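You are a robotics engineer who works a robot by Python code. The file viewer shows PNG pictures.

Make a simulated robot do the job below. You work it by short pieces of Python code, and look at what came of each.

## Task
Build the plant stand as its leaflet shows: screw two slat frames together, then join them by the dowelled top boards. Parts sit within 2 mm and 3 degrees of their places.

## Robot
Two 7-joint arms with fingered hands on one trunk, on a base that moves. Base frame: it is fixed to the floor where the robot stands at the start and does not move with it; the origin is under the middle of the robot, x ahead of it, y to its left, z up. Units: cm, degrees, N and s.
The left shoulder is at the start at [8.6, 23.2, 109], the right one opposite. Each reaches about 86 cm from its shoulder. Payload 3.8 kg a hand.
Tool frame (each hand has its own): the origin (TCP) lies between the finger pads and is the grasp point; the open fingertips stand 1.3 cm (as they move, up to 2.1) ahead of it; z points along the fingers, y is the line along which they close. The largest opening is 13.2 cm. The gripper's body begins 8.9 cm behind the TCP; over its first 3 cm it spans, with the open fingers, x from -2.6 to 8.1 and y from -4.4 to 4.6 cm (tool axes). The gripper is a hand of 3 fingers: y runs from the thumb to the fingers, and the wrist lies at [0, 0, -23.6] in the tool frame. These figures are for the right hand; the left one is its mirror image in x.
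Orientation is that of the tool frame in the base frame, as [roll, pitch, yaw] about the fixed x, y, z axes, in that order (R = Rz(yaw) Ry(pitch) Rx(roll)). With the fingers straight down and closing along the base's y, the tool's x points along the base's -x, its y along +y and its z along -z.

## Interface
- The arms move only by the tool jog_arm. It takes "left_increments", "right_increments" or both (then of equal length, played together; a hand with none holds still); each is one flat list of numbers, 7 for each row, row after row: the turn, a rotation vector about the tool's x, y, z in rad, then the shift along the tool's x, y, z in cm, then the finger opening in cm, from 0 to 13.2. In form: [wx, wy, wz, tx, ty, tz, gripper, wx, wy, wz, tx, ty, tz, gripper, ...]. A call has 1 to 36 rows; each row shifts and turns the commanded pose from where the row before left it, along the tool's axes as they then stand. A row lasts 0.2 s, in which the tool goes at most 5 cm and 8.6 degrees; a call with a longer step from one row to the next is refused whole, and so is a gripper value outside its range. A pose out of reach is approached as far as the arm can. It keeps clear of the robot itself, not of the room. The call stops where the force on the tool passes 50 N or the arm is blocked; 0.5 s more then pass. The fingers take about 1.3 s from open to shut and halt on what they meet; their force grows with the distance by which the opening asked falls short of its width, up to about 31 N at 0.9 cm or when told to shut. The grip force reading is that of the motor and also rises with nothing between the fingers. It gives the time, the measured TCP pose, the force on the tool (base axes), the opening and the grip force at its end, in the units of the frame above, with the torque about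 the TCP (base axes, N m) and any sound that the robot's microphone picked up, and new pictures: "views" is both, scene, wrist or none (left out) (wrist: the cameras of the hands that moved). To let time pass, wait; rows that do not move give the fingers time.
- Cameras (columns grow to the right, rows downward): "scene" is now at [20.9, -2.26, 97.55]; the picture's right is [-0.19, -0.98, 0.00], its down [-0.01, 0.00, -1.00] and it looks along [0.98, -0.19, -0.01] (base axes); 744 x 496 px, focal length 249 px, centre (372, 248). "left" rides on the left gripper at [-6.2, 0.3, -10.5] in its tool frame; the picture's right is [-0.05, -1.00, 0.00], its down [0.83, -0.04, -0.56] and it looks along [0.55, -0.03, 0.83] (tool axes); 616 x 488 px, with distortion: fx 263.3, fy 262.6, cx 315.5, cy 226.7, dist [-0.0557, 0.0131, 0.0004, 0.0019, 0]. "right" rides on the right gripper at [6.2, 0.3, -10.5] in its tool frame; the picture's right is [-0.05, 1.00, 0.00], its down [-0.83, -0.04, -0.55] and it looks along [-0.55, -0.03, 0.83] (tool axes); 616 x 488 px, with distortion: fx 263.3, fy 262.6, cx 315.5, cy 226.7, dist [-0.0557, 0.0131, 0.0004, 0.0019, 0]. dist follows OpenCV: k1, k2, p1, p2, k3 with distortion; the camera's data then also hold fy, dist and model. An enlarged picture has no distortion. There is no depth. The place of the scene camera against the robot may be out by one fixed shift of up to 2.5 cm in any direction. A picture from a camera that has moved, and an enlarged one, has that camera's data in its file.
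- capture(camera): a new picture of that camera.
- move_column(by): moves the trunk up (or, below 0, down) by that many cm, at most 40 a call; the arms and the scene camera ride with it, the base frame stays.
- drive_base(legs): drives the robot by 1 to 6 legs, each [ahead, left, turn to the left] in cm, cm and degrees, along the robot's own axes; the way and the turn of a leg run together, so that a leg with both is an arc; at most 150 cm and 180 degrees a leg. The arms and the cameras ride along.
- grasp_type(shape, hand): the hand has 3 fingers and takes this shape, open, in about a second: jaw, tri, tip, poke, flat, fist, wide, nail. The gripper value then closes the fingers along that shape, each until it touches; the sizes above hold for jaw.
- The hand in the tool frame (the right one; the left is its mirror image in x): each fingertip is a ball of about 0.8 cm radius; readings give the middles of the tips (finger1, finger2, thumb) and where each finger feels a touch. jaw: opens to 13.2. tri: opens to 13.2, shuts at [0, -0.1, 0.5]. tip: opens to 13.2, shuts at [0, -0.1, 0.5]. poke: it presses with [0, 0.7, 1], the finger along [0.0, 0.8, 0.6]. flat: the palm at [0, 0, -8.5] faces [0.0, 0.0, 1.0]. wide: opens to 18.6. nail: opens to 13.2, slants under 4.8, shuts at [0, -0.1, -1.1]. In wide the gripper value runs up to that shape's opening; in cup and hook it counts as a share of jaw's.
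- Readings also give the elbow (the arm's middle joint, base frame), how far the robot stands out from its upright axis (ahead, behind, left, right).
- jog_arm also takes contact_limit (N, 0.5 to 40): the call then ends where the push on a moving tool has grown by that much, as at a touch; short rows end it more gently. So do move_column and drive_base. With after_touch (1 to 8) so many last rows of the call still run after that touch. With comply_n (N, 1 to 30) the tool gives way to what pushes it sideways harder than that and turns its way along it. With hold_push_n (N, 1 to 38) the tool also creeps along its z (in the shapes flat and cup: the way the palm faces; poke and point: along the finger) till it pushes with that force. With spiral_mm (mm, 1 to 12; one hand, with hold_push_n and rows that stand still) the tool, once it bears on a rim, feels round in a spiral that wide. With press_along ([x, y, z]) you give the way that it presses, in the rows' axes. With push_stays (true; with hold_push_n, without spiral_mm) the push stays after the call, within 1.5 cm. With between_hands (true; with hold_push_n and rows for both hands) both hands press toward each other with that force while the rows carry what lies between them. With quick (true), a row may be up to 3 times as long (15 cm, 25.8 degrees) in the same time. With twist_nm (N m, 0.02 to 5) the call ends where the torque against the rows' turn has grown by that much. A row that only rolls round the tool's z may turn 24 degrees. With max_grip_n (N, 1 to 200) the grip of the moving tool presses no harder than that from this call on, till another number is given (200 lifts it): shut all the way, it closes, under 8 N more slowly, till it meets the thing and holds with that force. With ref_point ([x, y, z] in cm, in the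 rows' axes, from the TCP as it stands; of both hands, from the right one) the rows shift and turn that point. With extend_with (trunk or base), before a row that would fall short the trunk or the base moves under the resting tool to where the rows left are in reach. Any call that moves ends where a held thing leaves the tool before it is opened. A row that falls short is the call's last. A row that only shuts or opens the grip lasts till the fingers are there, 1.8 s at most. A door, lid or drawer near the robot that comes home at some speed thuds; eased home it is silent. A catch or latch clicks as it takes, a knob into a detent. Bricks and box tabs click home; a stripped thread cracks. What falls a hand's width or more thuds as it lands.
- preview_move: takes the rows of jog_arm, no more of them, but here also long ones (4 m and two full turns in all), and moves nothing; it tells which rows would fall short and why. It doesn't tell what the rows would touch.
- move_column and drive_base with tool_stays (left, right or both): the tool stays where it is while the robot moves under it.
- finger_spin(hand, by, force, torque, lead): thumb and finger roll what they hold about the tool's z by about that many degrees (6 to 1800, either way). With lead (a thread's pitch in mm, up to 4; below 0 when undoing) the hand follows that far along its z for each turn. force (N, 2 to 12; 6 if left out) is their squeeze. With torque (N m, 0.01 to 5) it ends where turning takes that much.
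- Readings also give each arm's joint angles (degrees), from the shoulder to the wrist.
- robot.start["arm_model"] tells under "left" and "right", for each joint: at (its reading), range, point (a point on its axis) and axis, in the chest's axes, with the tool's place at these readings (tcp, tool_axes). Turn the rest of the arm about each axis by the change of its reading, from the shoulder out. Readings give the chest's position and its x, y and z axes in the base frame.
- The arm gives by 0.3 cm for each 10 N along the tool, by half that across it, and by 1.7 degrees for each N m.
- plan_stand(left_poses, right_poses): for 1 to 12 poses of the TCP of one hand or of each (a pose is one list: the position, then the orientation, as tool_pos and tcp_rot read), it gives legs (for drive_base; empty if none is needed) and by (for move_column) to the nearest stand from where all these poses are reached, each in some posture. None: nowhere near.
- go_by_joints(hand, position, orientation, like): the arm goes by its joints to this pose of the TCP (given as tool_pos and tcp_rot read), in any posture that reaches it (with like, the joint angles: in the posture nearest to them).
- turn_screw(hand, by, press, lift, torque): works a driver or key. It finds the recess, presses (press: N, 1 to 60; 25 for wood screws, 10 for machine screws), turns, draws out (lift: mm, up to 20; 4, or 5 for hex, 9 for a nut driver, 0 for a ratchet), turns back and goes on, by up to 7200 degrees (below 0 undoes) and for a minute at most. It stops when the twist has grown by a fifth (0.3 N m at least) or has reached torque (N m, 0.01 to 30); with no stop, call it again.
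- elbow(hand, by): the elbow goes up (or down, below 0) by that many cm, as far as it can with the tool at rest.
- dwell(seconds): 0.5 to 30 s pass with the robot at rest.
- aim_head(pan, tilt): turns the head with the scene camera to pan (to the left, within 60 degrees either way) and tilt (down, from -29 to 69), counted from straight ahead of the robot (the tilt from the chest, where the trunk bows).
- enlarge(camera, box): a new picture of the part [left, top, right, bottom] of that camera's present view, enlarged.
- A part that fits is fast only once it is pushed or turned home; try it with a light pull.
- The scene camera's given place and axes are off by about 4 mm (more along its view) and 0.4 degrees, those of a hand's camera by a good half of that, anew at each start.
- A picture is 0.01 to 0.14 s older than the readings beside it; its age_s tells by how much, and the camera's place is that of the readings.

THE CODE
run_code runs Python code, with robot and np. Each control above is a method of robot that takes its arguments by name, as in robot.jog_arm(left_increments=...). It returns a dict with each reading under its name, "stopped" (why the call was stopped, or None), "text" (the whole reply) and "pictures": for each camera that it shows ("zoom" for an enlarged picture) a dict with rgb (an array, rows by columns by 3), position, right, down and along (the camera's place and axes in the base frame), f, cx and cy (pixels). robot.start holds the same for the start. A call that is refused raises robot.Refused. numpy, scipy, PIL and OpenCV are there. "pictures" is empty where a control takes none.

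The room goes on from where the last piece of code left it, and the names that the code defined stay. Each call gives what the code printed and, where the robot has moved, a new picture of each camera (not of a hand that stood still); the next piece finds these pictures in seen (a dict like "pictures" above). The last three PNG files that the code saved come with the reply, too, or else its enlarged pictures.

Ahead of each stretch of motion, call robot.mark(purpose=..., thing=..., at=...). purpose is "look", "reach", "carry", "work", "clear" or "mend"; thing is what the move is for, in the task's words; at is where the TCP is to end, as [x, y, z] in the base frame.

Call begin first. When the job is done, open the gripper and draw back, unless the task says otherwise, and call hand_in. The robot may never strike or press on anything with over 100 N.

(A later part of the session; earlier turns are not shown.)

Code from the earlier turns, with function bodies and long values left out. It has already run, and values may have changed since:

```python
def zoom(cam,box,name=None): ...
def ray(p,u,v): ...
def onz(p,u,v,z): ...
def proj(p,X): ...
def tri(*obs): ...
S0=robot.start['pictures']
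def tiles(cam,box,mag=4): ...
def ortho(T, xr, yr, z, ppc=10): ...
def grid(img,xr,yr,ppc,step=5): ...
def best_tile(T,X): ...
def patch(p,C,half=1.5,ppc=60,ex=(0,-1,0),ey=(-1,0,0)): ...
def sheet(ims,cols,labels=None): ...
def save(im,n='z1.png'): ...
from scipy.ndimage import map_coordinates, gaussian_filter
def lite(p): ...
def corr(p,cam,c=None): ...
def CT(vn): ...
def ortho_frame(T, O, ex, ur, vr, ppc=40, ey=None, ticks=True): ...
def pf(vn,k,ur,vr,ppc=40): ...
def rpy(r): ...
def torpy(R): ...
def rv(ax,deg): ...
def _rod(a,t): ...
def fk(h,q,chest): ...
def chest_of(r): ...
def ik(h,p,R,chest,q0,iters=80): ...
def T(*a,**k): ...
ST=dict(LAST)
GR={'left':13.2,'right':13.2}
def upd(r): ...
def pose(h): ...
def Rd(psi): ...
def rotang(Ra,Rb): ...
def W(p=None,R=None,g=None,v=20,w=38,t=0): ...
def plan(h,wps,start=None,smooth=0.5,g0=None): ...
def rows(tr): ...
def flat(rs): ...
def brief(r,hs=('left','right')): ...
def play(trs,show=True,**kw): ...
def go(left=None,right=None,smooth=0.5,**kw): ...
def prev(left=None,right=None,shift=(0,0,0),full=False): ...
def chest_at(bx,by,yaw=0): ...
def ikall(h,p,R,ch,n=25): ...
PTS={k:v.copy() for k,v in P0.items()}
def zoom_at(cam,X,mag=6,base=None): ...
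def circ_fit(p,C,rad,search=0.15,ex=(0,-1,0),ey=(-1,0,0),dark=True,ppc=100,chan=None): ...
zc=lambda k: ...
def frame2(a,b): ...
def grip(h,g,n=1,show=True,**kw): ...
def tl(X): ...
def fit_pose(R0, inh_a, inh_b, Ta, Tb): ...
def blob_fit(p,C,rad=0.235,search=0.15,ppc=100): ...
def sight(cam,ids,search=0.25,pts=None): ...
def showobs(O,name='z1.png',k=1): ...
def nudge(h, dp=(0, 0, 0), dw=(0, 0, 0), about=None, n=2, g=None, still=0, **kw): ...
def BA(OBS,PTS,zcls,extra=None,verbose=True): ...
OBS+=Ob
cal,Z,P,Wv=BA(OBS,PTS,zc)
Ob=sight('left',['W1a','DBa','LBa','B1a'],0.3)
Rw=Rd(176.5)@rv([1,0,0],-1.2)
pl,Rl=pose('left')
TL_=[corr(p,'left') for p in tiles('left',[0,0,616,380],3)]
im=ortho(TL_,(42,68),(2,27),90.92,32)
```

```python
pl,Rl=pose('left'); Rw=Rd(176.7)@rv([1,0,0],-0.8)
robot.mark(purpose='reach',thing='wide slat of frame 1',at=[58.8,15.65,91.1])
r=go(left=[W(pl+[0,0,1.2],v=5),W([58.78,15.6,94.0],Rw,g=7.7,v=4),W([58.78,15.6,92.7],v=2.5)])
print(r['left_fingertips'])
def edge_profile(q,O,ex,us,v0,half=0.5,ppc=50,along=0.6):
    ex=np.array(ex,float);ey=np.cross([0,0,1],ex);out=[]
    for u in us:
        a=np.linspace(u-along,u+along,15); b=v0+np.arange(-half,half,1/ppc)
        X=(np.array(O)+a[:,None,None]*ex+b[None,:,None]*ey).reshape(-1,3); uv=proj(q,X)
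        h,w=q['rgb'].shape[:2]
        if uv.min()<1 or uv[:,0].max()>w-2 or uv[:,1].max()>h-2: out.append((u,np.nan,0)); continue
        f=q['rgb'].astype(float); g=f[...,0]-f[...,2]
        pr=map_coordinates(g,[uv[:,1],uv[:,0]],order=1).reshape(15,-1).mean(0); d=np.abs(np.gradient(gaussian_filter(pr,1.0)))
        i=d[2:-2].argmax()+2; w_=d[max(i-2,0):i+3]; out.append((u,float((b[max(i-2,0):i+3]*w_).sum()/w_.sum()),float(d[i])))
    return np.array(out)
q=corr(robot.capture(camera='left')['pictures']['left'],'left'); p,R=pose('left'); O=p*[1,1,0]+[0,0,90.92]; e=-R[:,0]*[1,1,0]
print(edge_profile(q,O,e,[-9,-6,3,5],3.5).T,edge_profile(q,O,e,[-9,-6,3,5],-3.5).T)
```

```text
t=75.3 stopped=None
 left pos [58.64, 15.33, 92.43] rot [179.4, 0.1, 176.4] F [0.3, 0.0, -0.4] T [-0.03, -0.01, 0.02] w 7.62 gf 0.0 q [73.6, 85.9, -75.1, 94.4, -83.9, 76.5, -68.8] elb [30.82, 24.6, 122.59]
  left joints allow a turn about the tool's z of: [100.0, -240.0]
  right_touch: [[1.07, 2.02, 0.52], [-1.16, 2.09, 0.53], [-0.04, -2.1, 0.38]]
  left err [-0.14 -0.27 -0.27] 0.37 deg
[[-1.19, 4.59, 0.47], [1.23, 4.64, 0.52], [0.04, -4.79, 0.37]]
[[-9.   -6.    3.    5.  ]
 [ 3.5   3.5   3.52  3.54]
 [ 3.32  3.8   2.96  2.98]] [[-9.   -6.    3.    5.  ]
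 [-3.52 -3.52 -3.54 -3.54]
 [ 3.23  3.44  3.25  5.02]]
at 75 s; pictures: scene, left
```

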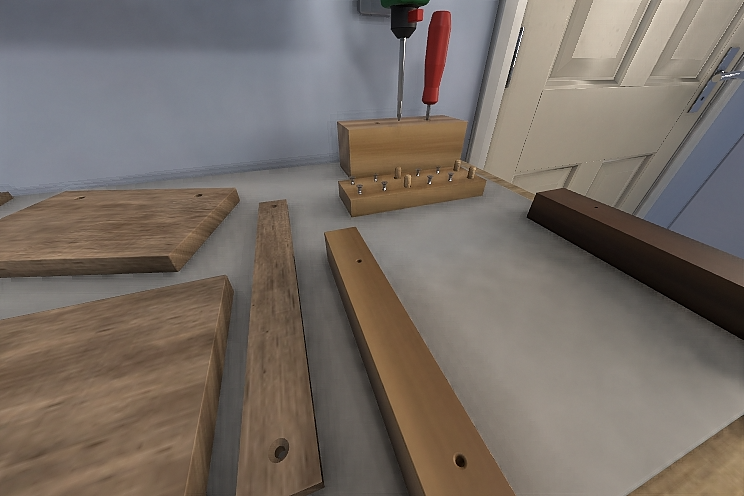

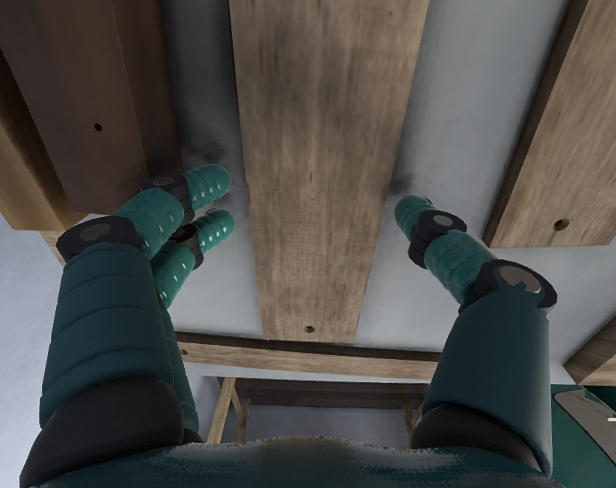

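```python
pl,Rl=pose('left')
r=play({'left':[(pl+[0,0,-0.3*i],Rl,7.7) for i in range(0,7)]},contact_limit=4)
r=nudge('left',[0,0,-0.2],n=1,still=2); print(r['left_fingertips'])
r=grip('left',0,max_grip_n=7)
```

```text
t=77.0 stopped=stopped in row 6 (left hand): the force on the tool changed by as much as was asked; the commanded pose now lies on the row's line, as far along as the tool got
 left pos [58.63, 15.34, 91.37] rot [179.4, 0.2, 176.4] F [0.4, 0.5, -0.6] T [0.01, -0.02, 0.0] w 7.72 gf 0.0 q [72.5, 85.5, -75.3, 94.3, -84.5, 75.3, -68.7] elb [31.11, 24.46, 122.18]
  left joints allow a turn about the tool's z of: [100.0, -240.0]
  stopped in row 6 (left hand): the force on the tool changed by as much as was asked; the commanded pose now lies on the row's line, as far along as the tool got
  left_touch: [-, -, [0.04, -5.3, 1.23]]
  right_touch: [[1.11, 2.02, 0.49], [-1.21, 2.11, 0.44], [0.03, -2.0, 0.37]]
  left err [-0.01  0.01  0.74] 0.10 deg
t=77.6 stopped=None
 left pos [58.63, 15.33, 91.35] rot [179.4, 0.2, 176.4] F [-1.0, -0.3, 4.6] T [-0.02, 0.01, -0.01] w 7.73 gf 0.0 q [72.4, 85.4, -75.3, 94.1, -84.5, 75.2, -68.8] elb [31.09, 24.41, 122.38]
  left joints allow a turn about the tool's z of: [100.0, -240.0]
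  left_touch: [[-1.15, 4.89, 1.41], -, [0.13, -5.23, 1.36]]
  right_touch: [[1.07, 1.99, 0.51], [-1.08, 2.16, 0.48], [0.01, -2.11, 0.39]]
  left err [ 0.   -0.01  0.18] 0.00 deg
[[-1.21, 4.59, 0.48], [1.32, 4.68, 0.43], [0.04, -4.79, 0.37]]
t=78.4 stopped=None
 left pos [58.67, 15.29, 91.36] rot [179.5, 0.2, 176.4] F [0.8, -1.3, 5.1] T [-0.03, 0.02, 0.01] w 6.84 gf 0.0 q [72.4, 85.4, -75.2, 94.1, -84.5, 75.2, -68.8] elb [31.09, 24.41, 122.38]
  left joints allow a turn about the tool's z of: [100.0, -240.0]
  left_touch: [[-1.09, 4.28, 1.44], [1.21, 4.0, 1.25], [0.1, -4.6, 1.09]]
  right_touch: [[1.07, 1.97, 0.49], [-1.15, 2.12, 0.49], [0.05, -2.08, 0.38]]
  tips [[-1.2, 4.2, 0.5], [1.18, 4.1, 0.5], [0.0, -4.28, 0.41]]
at 78 s; pictures: scene, left
```

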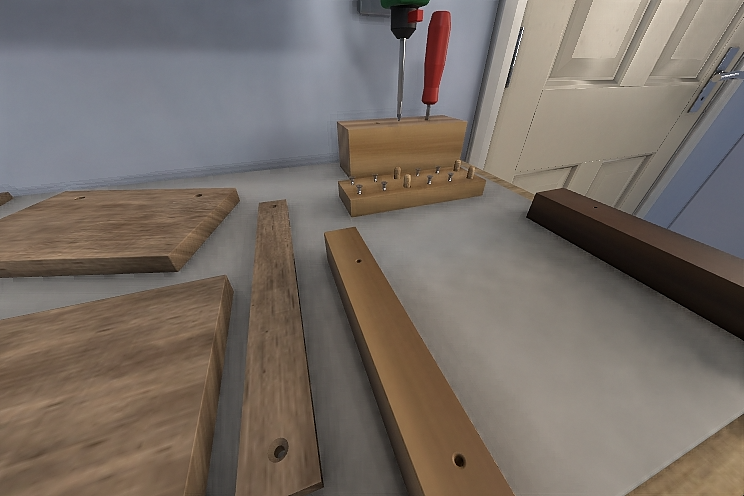

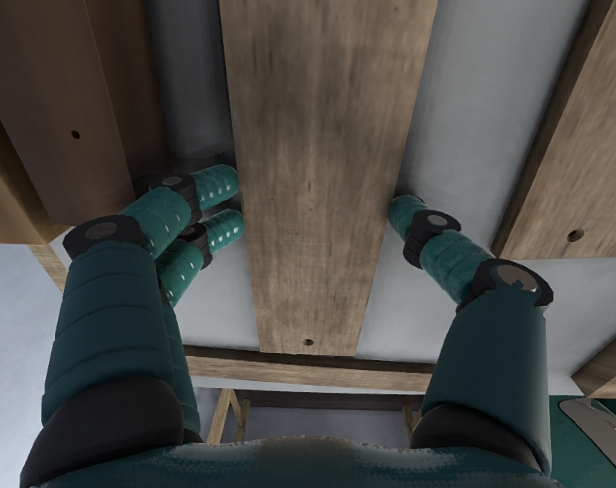

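```python
r=nudge('left',[0,0,-0.25],n=1,still=3); print(r['left_fingertips'])
robot.mark(purpose='carry',thing='wide slat of frame 1',at=[38,-48.2,94.3])
r=nudge('left',[0,0,1.2],n=4,still=1); print(r['left_fingertips'])
q=corr(robot.capture(camera='left')['pictures']['left'],'left'); p,R=pose('left'); e=-R[:,0]*[1,1,0]
for zt_ in (90.92,p[2]-0.45):
    O=p*[1,1,0]+[0,0,zt_]; print(zt_,edge_profile(q,O,e,[-9,-6,3,5],3.5)[:,1],edge_profile(q,O,e,[-9,-6,3,5],-3.5)[:,1])
```

```text
t=80.0 stopped=None
 left pos [58.67, 15.5, 91.32] rot [179.4, 0.2, 176.5] F [0.8, 0.4, 8.3] T [-0.06, 0.01, -0.03] w 6.54 gf 6.7 q [72.3, 85.4, -75.2, 94.2, -84.5, 75.1, -68.8] elb [31.09, 24.41, 122.38]
  left joints allow a turn about the tool's z of: [100.0, -240.0]
  left_touch: [[-1.13, 3.62, 0.86], [1.21, 3.6, 0.78], [0.14, -4.04, 0.99]]
  right_touch: [[1.14, 1.95, 0.47], [-1.25, 2.16, 0.47], [0.0, -2.09, 0.4]]
  left err [0.   0.21 0.21] 0.14 deg
[[-1.26, 4.0, 0.5], [1.19, 4.06, 0.47], [0.02, -4.31, 0.45]]
t=81.4 stopped=None
 left pos [58.59, 15.26, 92.4] rot [179.3, 0.0, 176.4] F [-0.1, -1.0, -1.2] T [0.01, 0.05, 0.0] w 5.84 gf 7.0 q [73.1, 85.9, -74.7, 94.7, -84.2, 76.4, -68.6] elb [30.76, 24.68, 122.71]
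  left joints allow a turn about the tool's z of: [100.0, -240.0]
  left_touch: [[-1.21, 3.73, 1.43], [1.24, 3.71, 1.34], [0.04, -3.34, 0.51]]
  right_touch: [[1.08, 2.02, 0.5], [-1.24, 2.05, 0.52], [0.06, -2.05, 0.44]]
  left err [-0.08 -0.24 -0.12] 0.24 deg
[[-1.23, 3.64, 0.55], [1.08, 3.66, 0.49], [-0.01, -3.91, 0.44]]
90.92 [3.92 3.92 3.94 3.94] [-3.28 -3.28 -3.28 -3.28]
91.95 [3.6  3.6  3.62 3.64] [-3.05 -3.06 -3.05 -3.05]
at 81 s; pictures: scene, left
```

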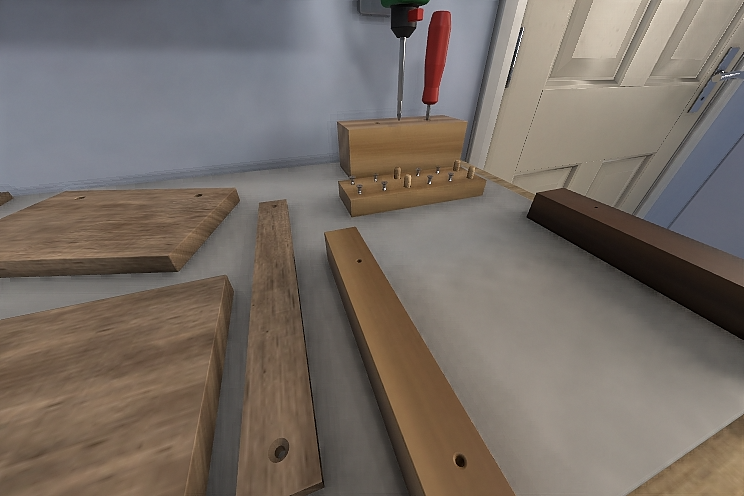

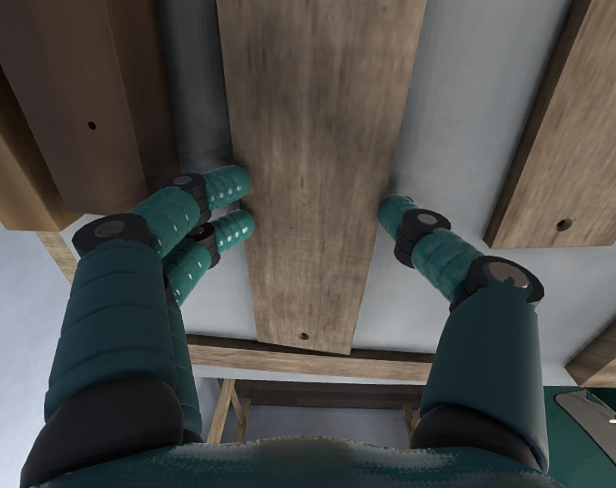

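```python
robot.mark(purpose='mend',thing='wide slat of frame 1',at=[58.6,15.7,91.1])
r=grip('left',7.8,show=False)
def slat_in_hand(h,zt,w,us=(-9,-6,3,5),half=0.9):
    q=corr(robot.capture(camera=h)['pictures'][h],h); p,R=pose(h); e=R[:,0]*[1,1,0]*(-1 if h=='left' else 1); O=p*[1,1,0]+[0,0,zt]
    a=edge_profile(q,O,e,us,w/2,half); b=edge_profile(q,O,e,us,-w/2,half); m=(a[:,1]+b[:,1])/2; k=np.polyfit(a[:,0],m,1)
    print('edges',a[:,1],b[:,1],'offset %.2f angle %.2f width %.2f'%(k[1],np.degrees(k[0]),(a[:,1]-b[:,1]).mean()))
    return k[1]*np.cross([0,0,1],e),np.degrees(k[0])
off,da=slat_in_hand('left',90.92,7); print(off,da, ST['left_fingertips'],ST['left_tool_pos'])
zoom('left',[130,130,290,260],'z1.png');zoom('left',[350,150,490,270],'z2.png');
```

```text
edges [3.9  3.9  3.92 3.92] [-3.08 -3.08 -3.08 -3.08] offset 0.42 angle 0.05 width 6.99
[ 0.03  0.42 -0.  ] 0.04514654002735962 [[-1.2, 4.77, 0.49], [1.16, 4.78, 0.49], [-0.04, -4.78, 0.41]] [58.62, 15.27, 92.39]
at 83 s; pictures: scene, left, z1.png, z2.png
```

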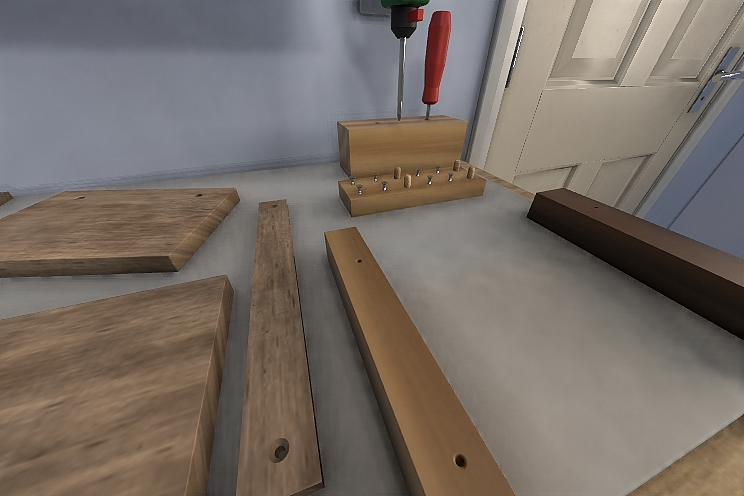

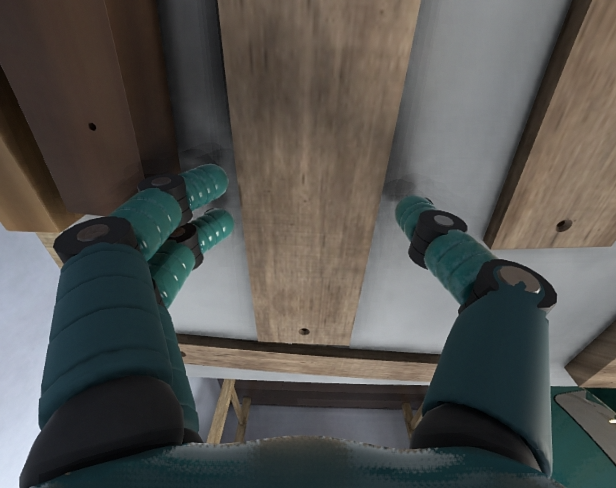

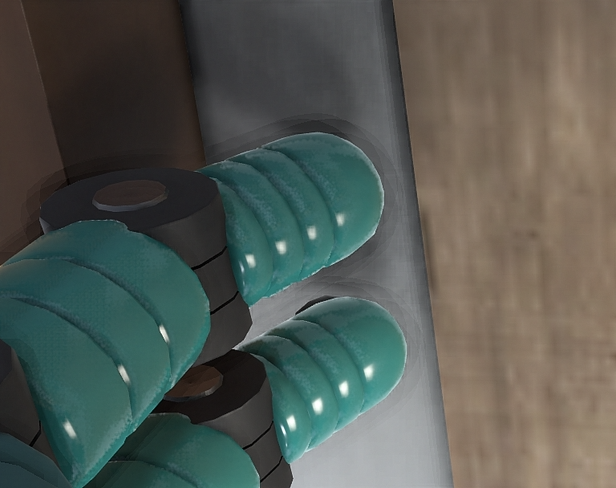

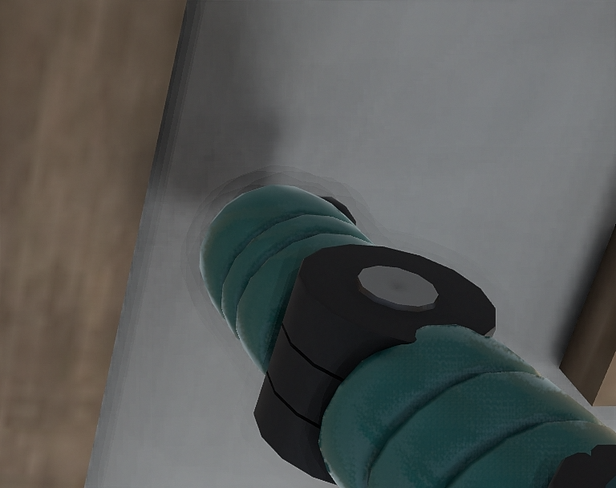

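```python
pl,Rl=pose('left'); Rl2=Rl@rv([1,0,0],0.5)
tr=[(pl,Rl,7.8),(pl+off*0.9+[0,0,-0.1],Rl2,7.8)]+[(pl+off*0.9+[0,0,-0.1-0.3*i],Rl2,7.8) for i in range(1,6)]
r=play({'left':tr},contact_limit=4,show=False)
r=nudge('left',[0,0,-0.3],n=1,still=1,show=False); print(r['left_tool_pos'],r['left_force'])
r=grip('left',0,n=4,max_grip_n=7)
r=nudge('left',[0,0,-0.7],n=3,still=3); print(r['left_fingertips'])
```

```text
[58.72, 15.87, 91.37] [-0.8, -1.1, 6.5]
t=86.3 stopped=None
 left pos [58.71, 15.83, 91.35] rot [179.5, 0.0, 176.4] F [1.3, 0.2, 5.8] T [0.09, -0.01, 0.0] w 6.78 gf 4.1 q [71.9, 85.5, -74.8, 93.3, -84.3, 75.4, -69.8] elb [31.19, 24.48, 121.95]
  left joints allow a turn about the tool's z of: [100.0, -240.0]
  left_touch: [[-1.1, 3.99, 1.17], [1.22, 4.05, 1.31], [-0.09, -4.55, 1.01]]
  right_touch: [[1.05, 2.02, 0.48], [-1.13, 2.12, 0.58], [0.03, -2.23, 0.31]]
  tips [[-1.21, 4.01, 0.52], [1.21, 4.0, 0.47], [-0.04, -4.44, 0.34]]
t=87.8 stopped=None
 left pos [58.65, 15.77, 91.37] rot [179.5, 0.3, 176.4] F [-2.8, 2.2, 23.4] T [0.04, 0.08, -0.02] w 6.56 gf 7.0 q [71.7, 85.3, -74.6, 93.1, -84.3, 75.3, -69.9] elb [31.2, 24.63, 122.11]
  left joints allow a turn about the tool's z of: [100.0, -240.0]
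  left_touch: [[-1.14, 3.95, 1.22], [1.28, 3.91, 1.19], [0.11, -4.52, 1.17]]
  right_touch: [[1.08, 1.98, 0.47], [-1.21, 2.09, 0.53], [0.03, -2.22, 0.41]]
  left err [-0.06 -0.06  0.72] 0.30 deg
[[-1.19, 3.97, 0.47], [1.21, 4.0, 0.47], [-0.06, -4.36, 0.48]]
at 88 s; pictures: scene, left
```

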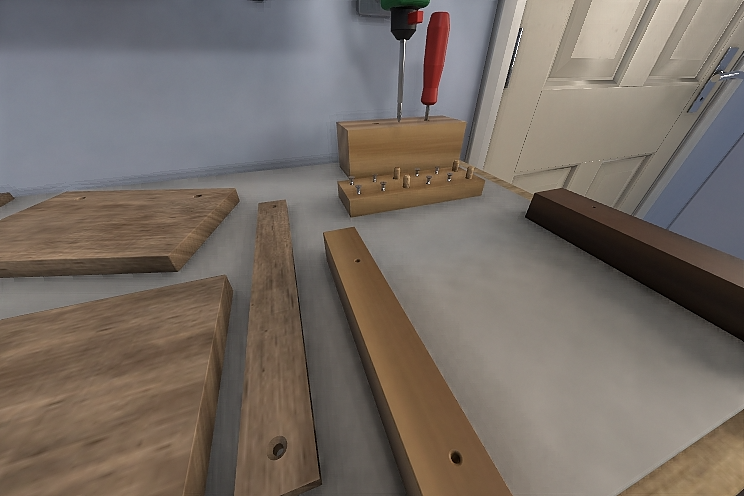

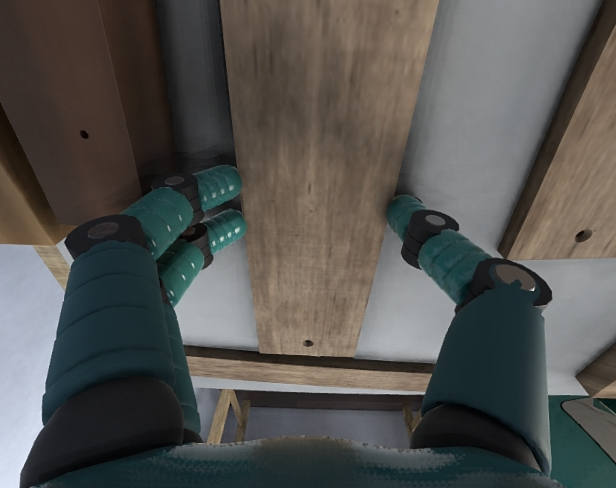

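```python
r=nudge('left',[0,0,0.85],n=2,g=7.4,still=1,show=False); print(r['left_force'],r['left_tool_pos'],r['left_grip_width'])
r=grip('left',0,n=6,max_grip_n=3)
off,da=slat_in_hand('left',90.92,7)
```

```text
[0.3, -0.4, 1.3] [58.61, 15.63, 91.42] 7.21
t=92.8 stopped=None
 left pos [58.61, 15.94, 91.42] rot [179.3, 0.0, 176.5] F [0.9, 0.8, 4.8] T [0.12, -0.04, -0.01] w 6.75 gf 2.8 q [71.8, 85.5, -74.6, 93.4, -84.4, 75.5, -69.7] elb [30.75, 24.49, 122.21]
  left joints allow a turn about the tool's z of: [100.0, -240.0]
  left_touch: [[-1.15, 3.97, 1.2], [1.19, 4.08, 1.2], [-0.01, -3.89, 0.77]]
  right_touch: [[1.1, 1.99, 0.54], [-1.26, 2.15, 0.45], [-0.05, -2.19, 0.41]]
  tips [[-1.26, 4.1, 0.46], [1.24, 4.17, 0.54], [0.0, -4.27, 0.41]]
edges [3.44 3.42 3.34 3.32] [-3.54 -3.56 -3.66 -3.68] offset -0.13 angle -0.54 width 6.99
at 93 s; pictures: scene
```

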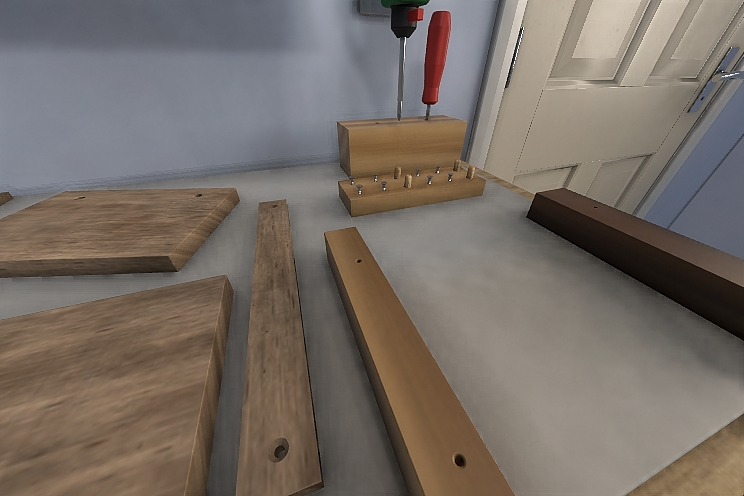

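```python
robot.mark(purpose='carry',thing='wide slat of frame 1',at=[38,-48.2,94.3])
r=nudge('left',[0,0,0.9],n=6,still=1); print(r['left_fingertips'])
p,R=pose('left')
off,da=slat_in_hand('left',90.92,7)
```

```text
t=95.1 stopped=None
 left pos [58.65, 15.74, 92.13] rot [179.7, -0.2, 176.5] F [0.9, 0.8, 2.5] T [0.04, -0.03, 0.04] w 5.36 gf 3.0 q [72.4, 85.9, -74.1, 93.6, -83.7, 76.5, -69.9] elb [31.01, 24.73, 122.52]
  left joints allow a turn about the tool's z of: [100.0, -240.0]
  left_touch: [[-1.16, 3.33, 1.31], [1.22, 3.43, 1.27], [0.01, -3.45, 1.12]]
  right_touch: [[1.13, 1.95, 0.47], [-1.17, 2.12, 0.47], [0.02, -2.19, 0.37]]
  left err [ 0.04 -0.2  -0.19] 0.45 deg
[[-1.23, 3.54, 0.57], [1.09, 3.51, 0.52], [0.0, -3.54, 0.42]]
edges [3.62 3.58 3.52 3.5 ] [-3.42 -3.44 -3.54 -3.54] offset 0.02 angle -0.49 width 7.04
at 95 s; pictures: scene, left
```

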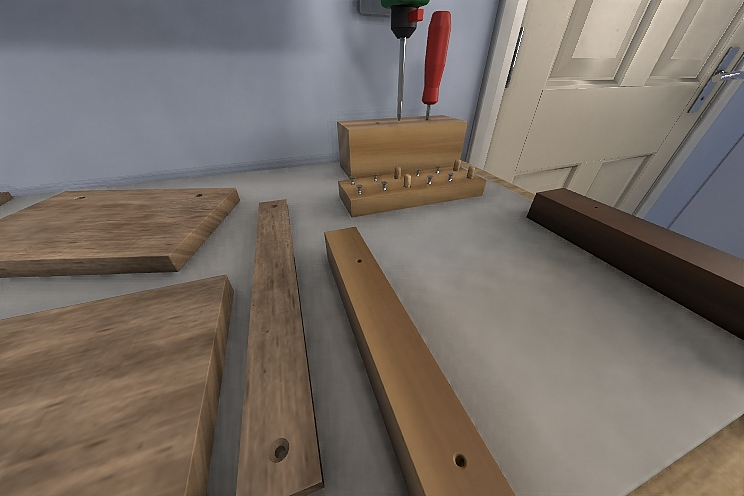

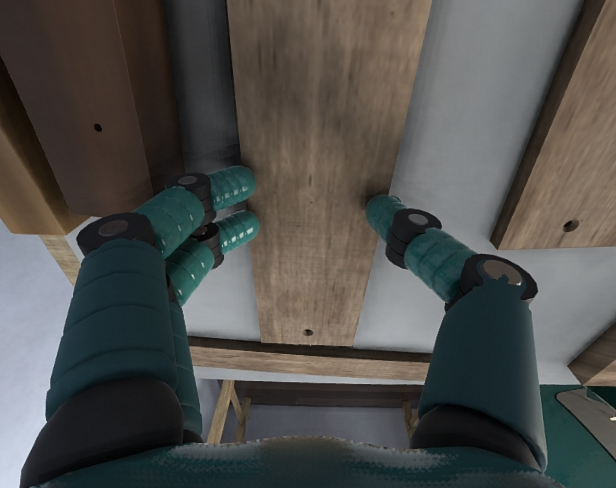

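```python
robot.mark(purpose='mend',thing='wide slat of frame 1',at=[61.8,14.4,92.1])
pl,Rl=pose('left')
r=go(left=[W(pl+[3.2,-1.3,0],v=4)])
off,da=slat_in_hand('left',90.92,7)
Ob=sight('left',['W2a','N2a'],0.6,pts={**PTS,'W2a':np.array([51.0,15.0,90.92])}); showobs(Ob)
```

```text
t=97.3 stopped=None
 left pos [61.63, 14.57, 92.15] rot [179.7, -0.3, 176.5] F [-1.2, 0.1, 2.9] T [0.0, 0.0, 0.03] w 5.05 gf 2.5 q [74.3, 80.0, -73.8, 86.8, -84.4, 78.7, -70.6] elb [33.79, 23.08, 121.45]
  left joints allow a turn about the tool's z of: [100.0, -240.0]
  left_touch: [[-0.92, 3.32, 1.25], [1.35, 3.34, 1.24], [-0.21, -3.59, 1.19]]
  right_touch: [[1.08, 1.93, 0.51], [-1.11, 2.14, 0.53], [-0.03, -2.18, 0.39]]
  left err [-0.22  0.13  0.02] 0.10 deg
edges [3.42 3.4  3.34 3.32] [-3.58 -3.6  -3.68 -3.7 ] offset -0.15 angle -0.45 width 7.01
0 W2a l40 -0.30 0.13 | 1 N2a l40 -0.17 -0.09
at 97 s; pictures: scene, left, z1.png
```

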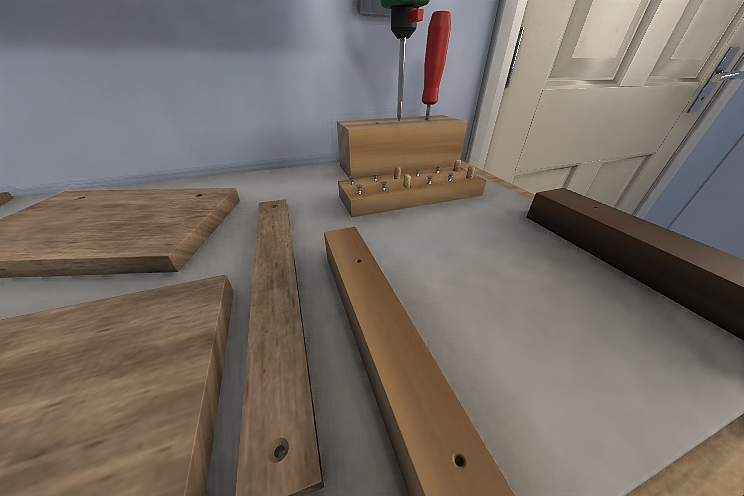

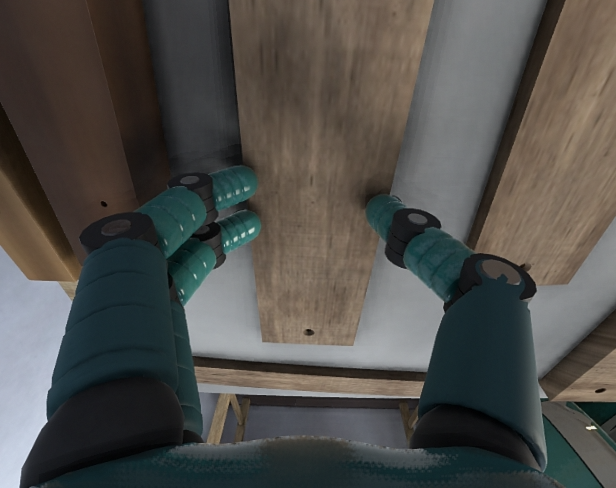

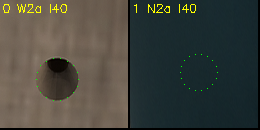

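```python
PTS['W2a']=np.array([50.7,15.13,90.92]); OBS=[o for o in OBS]
for o in OBS:
    if o['id'] in('W2a','W2b'): o['id']='Wo'+o['id'][-1]
PTS['Woa']=P['W2a'].copy();PTS['Wob']=P['W2b'].copy()
exn,eyn,angN=frame2(PTS['N2a'],PTS['N2b']); cN=(PTS['N2a']+PTS['N2b'])/2; print(cN,angN)
pl,Rl=pose('left')
robot.mark(purpose='reach',thing='narrow slat that blocks the way',at=[cN[0],cN[1],90.4])
grip('left',7.4,show=False,max_grip_n=200)
r=go(left=[W(pl+[0,0,2.5],v=8),W([cN[0],cN[1],96],Rd(180+angN),g=13.2,w=41)],show=False)
r=upd(robot.grasp_type(shape='nail',hand='left')); GR['left']=13.2; brief(r,('left',)); print(r['left_fingertips'])
r=go(left=[W([cN[0],cN[1],93.0],g=4.3,v=4)]); print(r['left_fingertips'])
```

```text
[42.83 15.01 90.92] 82.92411172954365
t=102.6 stopped=None
 left pos [42.91, 14.91, 95.99] rot [-179.9, 0.1, -97.0] F [-0.6, 0.2, 0.1] T [0.0, 0.03, 0.02] w 13.17 gf 0.1 q [66.7, 113.9, -72.1, 127.6, -79.7, 69.2, 22.9] elb [17.26, 26.65, 129.73]
  right_touch: [[1.09, 2.03, 0.46], [-1.24, 2.07, 0.52], [0.0, -2.19, 0.38]]
[[-1.14, 7.42, 0.54], [1.23, 7.37, 0.55], [-0.01, -7.46, 0.4]]
t=104.5 stopped=None
 left pos [42.84, 14.88, 93.06] rot [-179.8, 0.1, -97.0] F [-0.4, -0.3, -0.5] T [0.0, 0.01, -0.01] w 4.73 gf 0.0 q [63.5, 111.9, -74.1, 127.7, -83.7, 64.9, 24.6] elb [18.09, 26.45, 128.91]
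  left joints allow a turn about the tool's z of: [190.0, -140.0]
  right_touch: [[1.07, 1.98, 0.46], [-1.24, 2.06, 0.5], [0.03, -2.22, 0.39]]
  left err [ 0.01 -0.13  0.06] 0.10 deg
[[-1.14, 2.72, -1.18], [1.23, 2.78, -1.16], [0.04, -2.89, -0.63]]
at 104 s; pictures: scene, left
```

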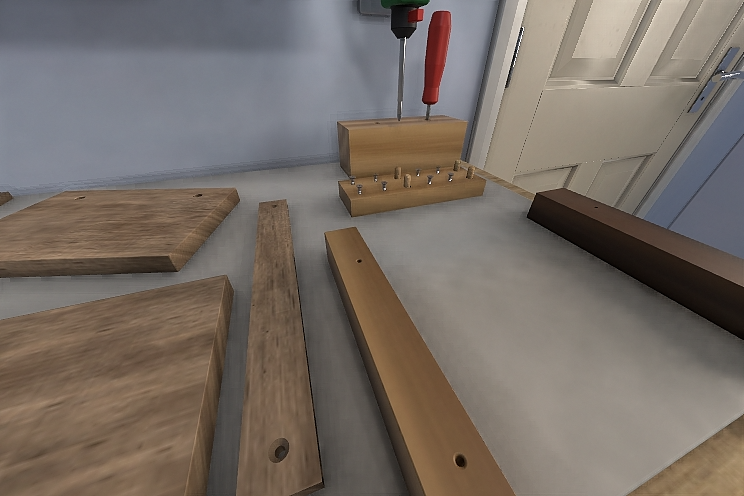

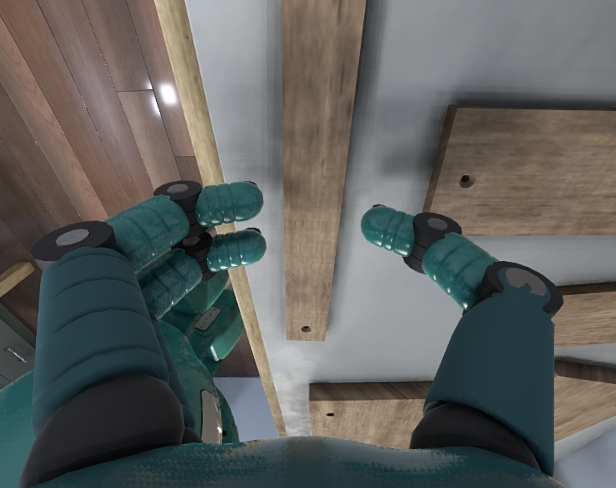

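```python
off,da=slat_in_hand('left',90.92,3.1,us=(-9,-6,3,5),half=0.6)
pl,Rl=pose('left')
tr=[(pl,Rl,4.3),(pl+off+[0,0,-1.2],Rl,4.3),(pl+off+[0,0,-2.0],Rl,4.3)]+[(pl+off+[0,0,-2.0-0.3*i],Rl,4.3) for i in range(1,7)]
r=play({'left':tr},contact_limit=3); print(r['left_fingertips'])
```

```text
edges [1.77 1.79 1.79 1.79] [-1.29 -1.29 -1.31 -1.31] offset 0.24 angle -0.02 width 3.09
t=107.0 stopped=stopped in row 8 (left hand): the force on the tool changed by as much as was asked; the commanded pose now lies on the row's line, as far along as the tool got
 left pos [42.76, 15.02, 89.74] rot [-179.9, 0.1, -97.0] F [0.3, 0.0, 1.3] T [-0.02, 0.02, 0.04] w 4.12 gf 0.0 q [60.0, 109.2, -76.1, 127.0, -88.3, 60.7, 26.5] elb [18.89, 26.97, 127.87]
  left joints allow a turn about the tool's z of: [190.0, -140.0]
  stopped in row 8 (left hand): the force on the tool changed by as much as was asked; the commanded pose now lies on the row's line, as far along as the tool got
  left_touch: [[-1.1, 2.62, -0.3], [1.09, 2.63, -0.34], -]
  right_touch: [[1.14, 1.98, 0.49], [-1.23, 2.1, 0.49], [-0.03, -2.15, 0.41]]
  left err [0.16 0.11 0.48] 0.10 deg
[[-1.22, 2.99, -1.11], [1.23, 2.99, -1.11], [-0.05, -2.91, -1.18]]
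at 107 s; pictures: scene, left
```

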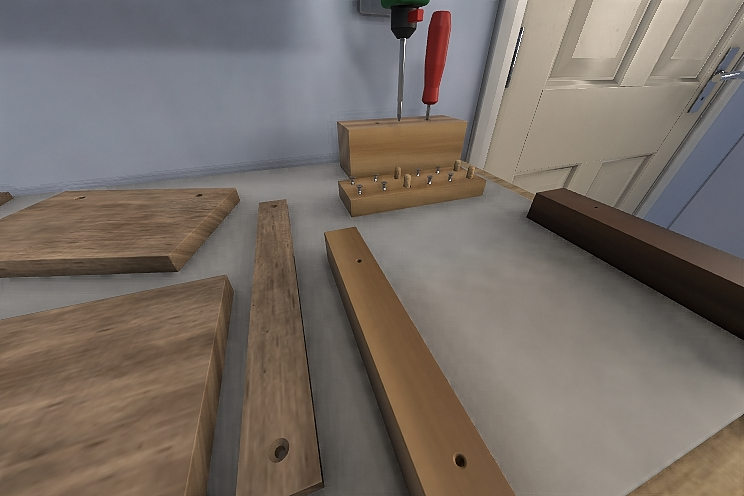

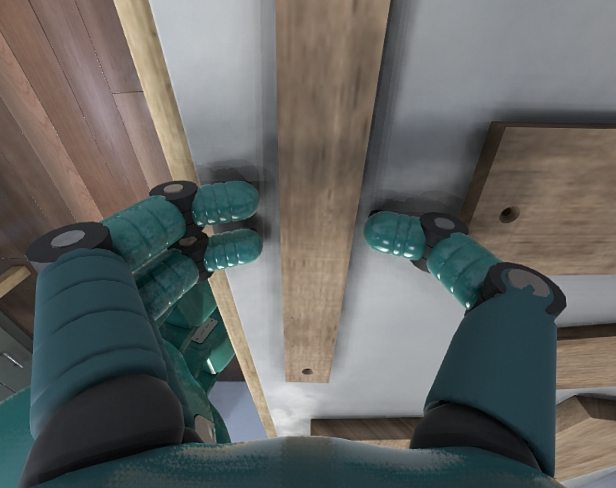

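```python
r=nudge('left',[0,0,-0.1],n=1,show=False)
r=grip('left',0,n=6,max_grip_n=6)
robot.mark(purpose='carry',thing='narrow slat that blocks the way',at=[47,-13,91.6])
r=nudge('left',[0,0,1.2],n=3,still=1); print(r['left_fingertips'])
p,R=pose('left')
off,da=slat_in_hand('left',p[2]+1.15,3.1,half=0.5)
```

```text
t=109.4 stopped=None
 left pos [42.53, 15.0, 89.74] rot [-179.9, 0.1, -97.0] F [-0.5, 0.8, 0.5] T [-0.02, 0.02, 0.01] w 2.77 gf 5.9 q [59.9, 109.2, -76.2, 127.1, -88.5, 60.6, 26.6] elb [18.89, 26.97, 127.87]
  left joints allow a turn about the tool's z of: [190.0, -140.0]
  left_touch: [[-1.25, 1.45, -1.04], [1.12, 1.52, -0.99], [0.02, -1.68, -1.1]]
  right_touch: [[1.06, 1.97, 0.5], [-1.18, 2.09, 0.55], [-0.04, -2.22, 0.36]]
  tips [[-1.23, 2.05, -1.13], [1.13, 2.04, -1.17], [-0.01, -2.38, -1.14]]
t=110.5 stopped=None
 left pos [42.63, 15.04, 90.93] rot [-179.9, 0.1, -97.0] F [0.0, 0.3, 0.1] T [-0.01, -0.04, -0.04] w 2.75 gf 5.5 q [60.7, 110.4, -75.1, 127.6, -86.7, 62.0, 25.8] elb [18.85, 26.74, 128.34]
  left joints allow a turn about the tool's z of: [190.0, -140.0]
  left_touch: [[-1.24, 1.36, -1.04], [1.16, 1.4, -1.13], [-0.01, -1.64, -1.12]]
  right_touch: [[1.04, 2.01, 0.44], [-1.24, 2.14, 0.5], [-0.05, -2.19, 0.41]]
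  left err [ 0.1   0.04 -0.01] 0.00 deg
[[-1.23, 2.05, -1.13], [1.13, 2.04, -1.17], [-0.01, -2.38, -1.14]]
edges [1.77 1.77 1.77 1.77] [-1.35 -1.35 -1.37 -1.37] offset 0.20 angle -0.04 width 3.13
at 111 s; pictures: scene, left
```

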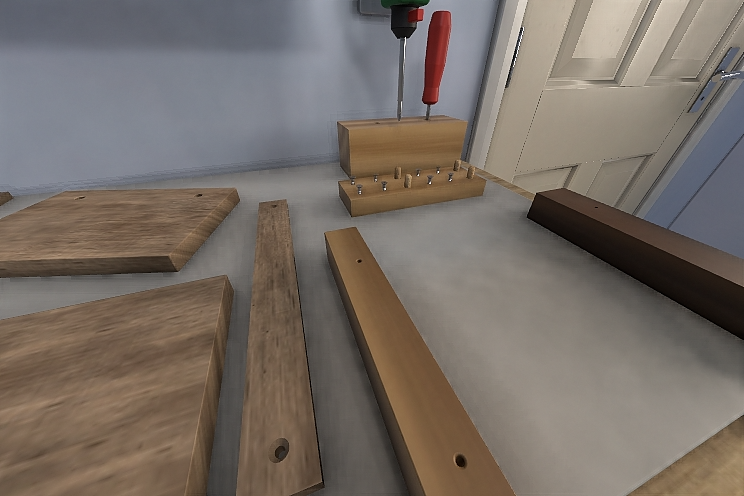

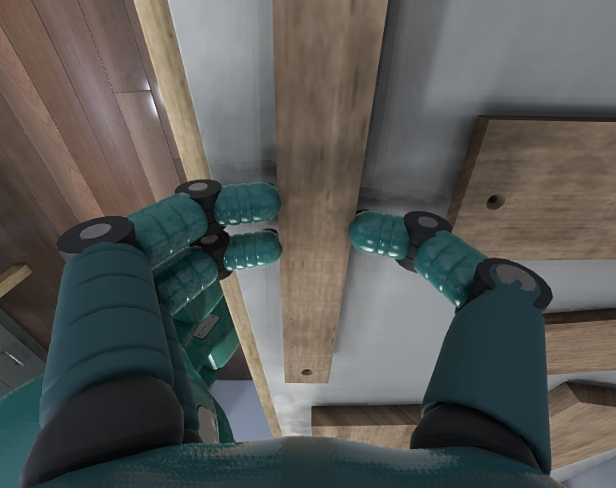

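```python
pl,Rl=pose('left')
r=go(left=[W(pl+[0,0,3],v=8),W([47,-12.5,94.5],Rd(177.5),v=16,w=38),W([47,-12.5,92.3],v=6),W([47,-12.5,91.58],v=2.5)])
r=grip('left',4.3,max_grip_n=200)
```

```text
t=114.6 stopped=None
 left pos [47.1, -12.59, 91.75] rot [-179.8, 0.0, 177.3] F [-0.1, 0.3, 0.1] T [0.0, 0.0, 0.02] w 2.72 gf 6.2 q [77.3, 61.7, -70.9, 129.6, -96.1, 85.4, -8.4] elb [40.96, 16.69, 117.56]
  left joints allow a turn about the tool's z of: [160.0, -180.0]
  left_touch: [[-1.2, 1.47, -1.07], [1.24, 1.37, -1.15], [0.03, -1.71, -1.12]]
  right_touch: [[1.12, 1.98, 0.56], [-1.13, 2.1, 0.54], [0.02, -2.26, 0.38]]
  left err [ 0.1  -0.09  0.17] 0.28 deg
t=115.9 stopped=None
 left pos [47.12, -12.61, 91.78] rot [-179.7, 0.0, 177.3] F [-0.3, -0.2, -0.6] T [-0.02, 0.02, 0.03] w 4.13 gf 0.1 q [77.3, 61.7, -70.9, 129.6, -96.1, 85.4, -8.4] elb [40.96, 16.69, 117.56]
  left joints allow a turn about the tool's z of: [160.0, -180.0]
  right_touch: [[1.11, 2.01, 0.45], [-1.14, 2.06, 0.53], [-0.09, -2.26, 0.48]]
  tips [[-1.23, 2.91, -1.04], [1.14, 2.89, -1.07], [-0.02, -3.11, -1.21]]
at 116 s; pictures: scene, left
```

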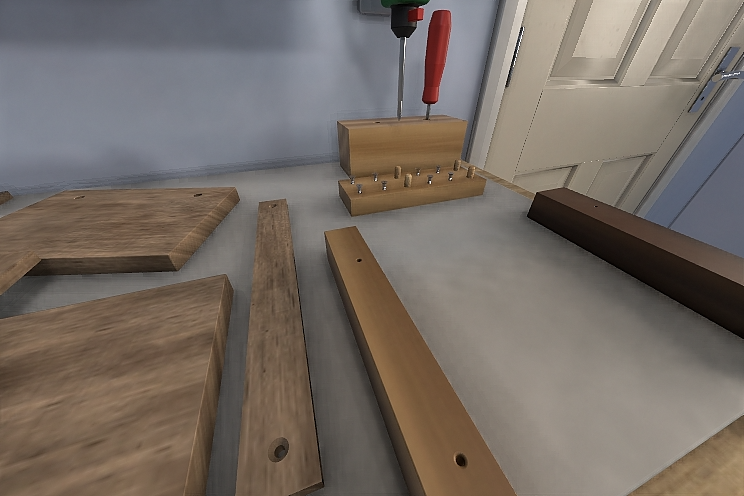

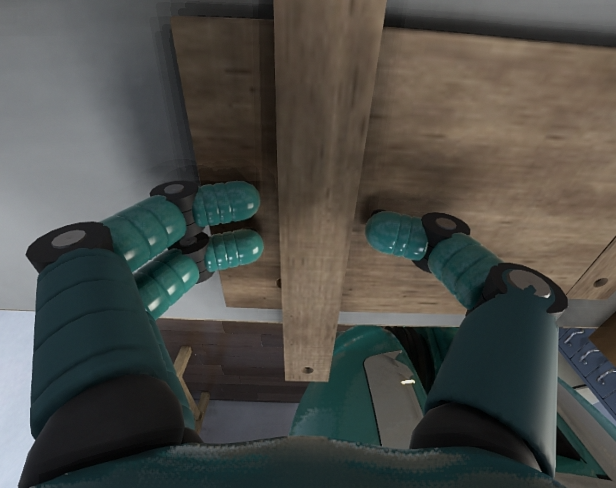

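```python
pl,Rl=pose('left')
robot.mark(purpose='reach',thing='wide slat of frame 1',at=[58.7,14.6,91.3])
r=go(left=[W(pl+[0,0,3.2],v=9),W([56,9,95.5],Rd(176),g=7.8,v=20),W([58.68,14.57,95],v=12),W([58.68,14.57,92.9],v=5,t=0.6)]); print(r['left_fingertips'])
off,da=slat_in_hand('left',90.92,7,us=(-7,-4,3,5))
```

```text
t=119.3 stopped=None
 left pos [58.35, 14.82, 92.86] rot [-180.0, 0.1, 176.2] F [-0.3, 0.1, -0.4] T [-0.03, 0.01, -0.03] w 7.77 gf 0.0 q [69.1, 85.7, -68.3, 95.3, -84.7, 78.9, -68.4] elb [30.54, 24.88, 121.84]
  left joints allow a turn about the tool's z of: [100.0, -240.0]
  right_touch: [[1.07, 1.91, 0.49], [-1.26, 2.08, 0.42], [0.01, -2.15, 0.43]]
  left err [-0.33  0.25 -0.04] 0.22 deg
[[-1.19, 4.73, 0.43], [1.18, 4.71, 0.47], [0.02, -4.73, 0.41]]
edges [3.34 3.32 3.32 3.32] [-3.64 -3.66 -3.68 -3.7 ] offset -0.17 angle -0.16 width 7.00
at 119 s; pictures: scene, left
```

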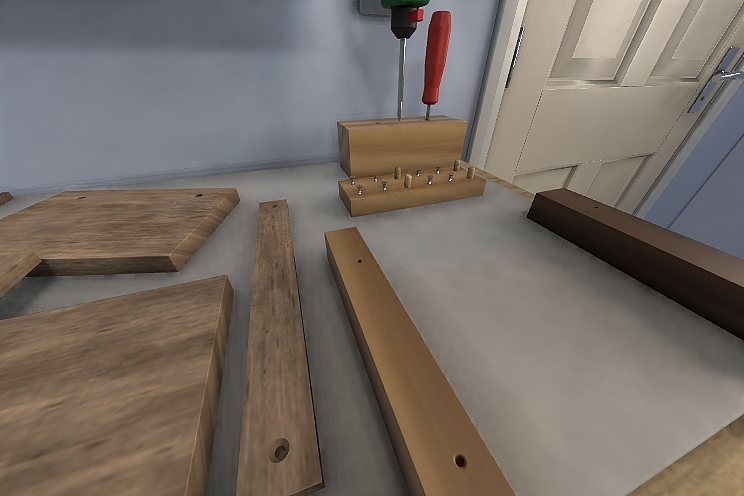

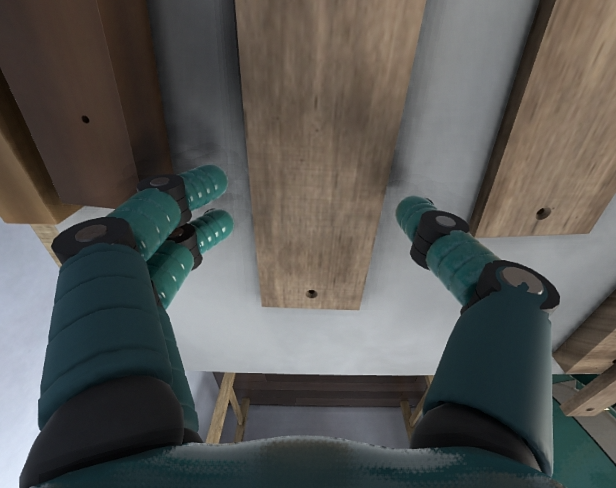

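```python
q=corr(robot.capture(camera='left')['pictures']['left'],'left')
zz=corr(zoom('left',[200,330,420,420],'z1.png'),'left')
print('mat edge',onz(q,300,372,90.0),onz(q,380,374,90.0))
for z_ in (90.0,89.3):
    im=ortho(CT('l2'),(33,41),(8,22),z_,40); save(grid(im,(33,41),(8,22),40,1),'z%d.png'%(2 if z_==90 else 3))
s2=CT('s2'); p_,_=best_tile(s2,[37.3,0,90]); 
e=np.array([np.sin(np.radians(2.4)),np.cos(np.radians(2.4)),0])
save(np.hstack([ortho_frame(s2,[37.3,0,90],-e,(-3,3),(-3,1.5),80,ey=(0,0,1)),ortho_frame([corr(S0['scene'],'scene')],[37.3,0,90],-e,(-3,3),(-3,1.5),80,ey=(0,0,1))]),'z1.png')
```

```text
mat edge [38.47 16.6  90.  ] [37.91  8.66 90.  ]
at 119 s; pictures: z2.png, z3.png, z1.png
```

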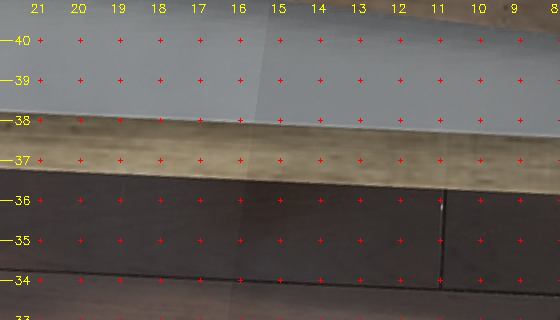

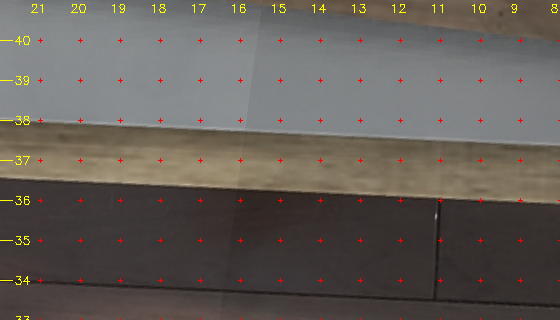

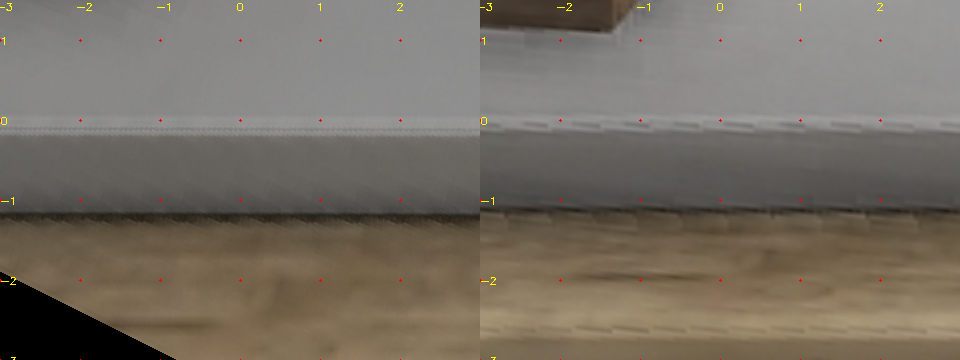

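```python
pl,Rl=pose('left')
tr=[(pl,Rl,7.8),(pl+off+[0,0,-0.7],Rl,7.8)]+[(pl+off+[0,0,-0.7-0.3*i],Rl,7.8) for i in range(1,6)]
r=play({'left':tr},contact_limit=3,show=False); print(r['left_tool_pos'],r['left_force'])
r=grip('left',0,n=5,max_grip_n=4)
pl,Rl=pose('left')
robot.mark(purpose='work',thing='wide slat of frame 1',at=[35.7,16.2,91.4])
r=go(left=[W([35.7,16.2,pl[2]+0.03],v=12)])
off,da=slat_in_hand('left',90.92,7,us=(-7,-4,3,5))
```

```text
[58.42, 14.52, 91.43] [-0.5, -0.4, 0.1]
t=123.0 stopped=None
 left pos [58.43, 14.52, 91.41] rot [-180.0, 0.1, 176.2] F [0.6, -0.7, 0.5] T [0.02, -0.01, 0.02] w 5.26 gf 0.1 q [67.8, 84.8, -68.7, 95.2, -85.8, 77.2, -67.9] elb [30.9, 24.69, 121.22]
  left joints allow a turn about the tool's z of: [100.0, -240.0]
  right_touch: [[1.11, 2.0, 0.4], [-1.24, 2.07, 0.57], [0.0, -2.17, 0.4]]
  tips [[-1.28, 4.14, 0.13], [1.23, 2.06, -1.13], [-0.01, -4.16, 0.02]]
t=126.0 stopped=None
 left pos [35.65, 16.13, 91.37] rot [-180.0, 0.2, 176.2] F [0.2, -0.5, 0.0] T [0.0, 0.01, -0.01] w 1.34 gf 0.1 q [50.9, 123.6, -73.9, 136.8, -86.3, 52.4, -65.3] elb [13.47, 25.2, 132.76]
  left joints allow a turn about the tool's z of: [100.0, -230.0]
  right_touch: [[1.07, 1.99, 0.4], [-1.17, 2.17, 0.52], [-0.03, -2.18, 0.38]]
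  left err [-0.05 -0.07 -0.07] 0.10 deg
edges [4.14 3.24 2.64 2.73] [-4.34 -4.3  -2.92 -3.51] offset -0.29 angle -0.27 width 6.95
at 126 s; pictures: scene, left
```

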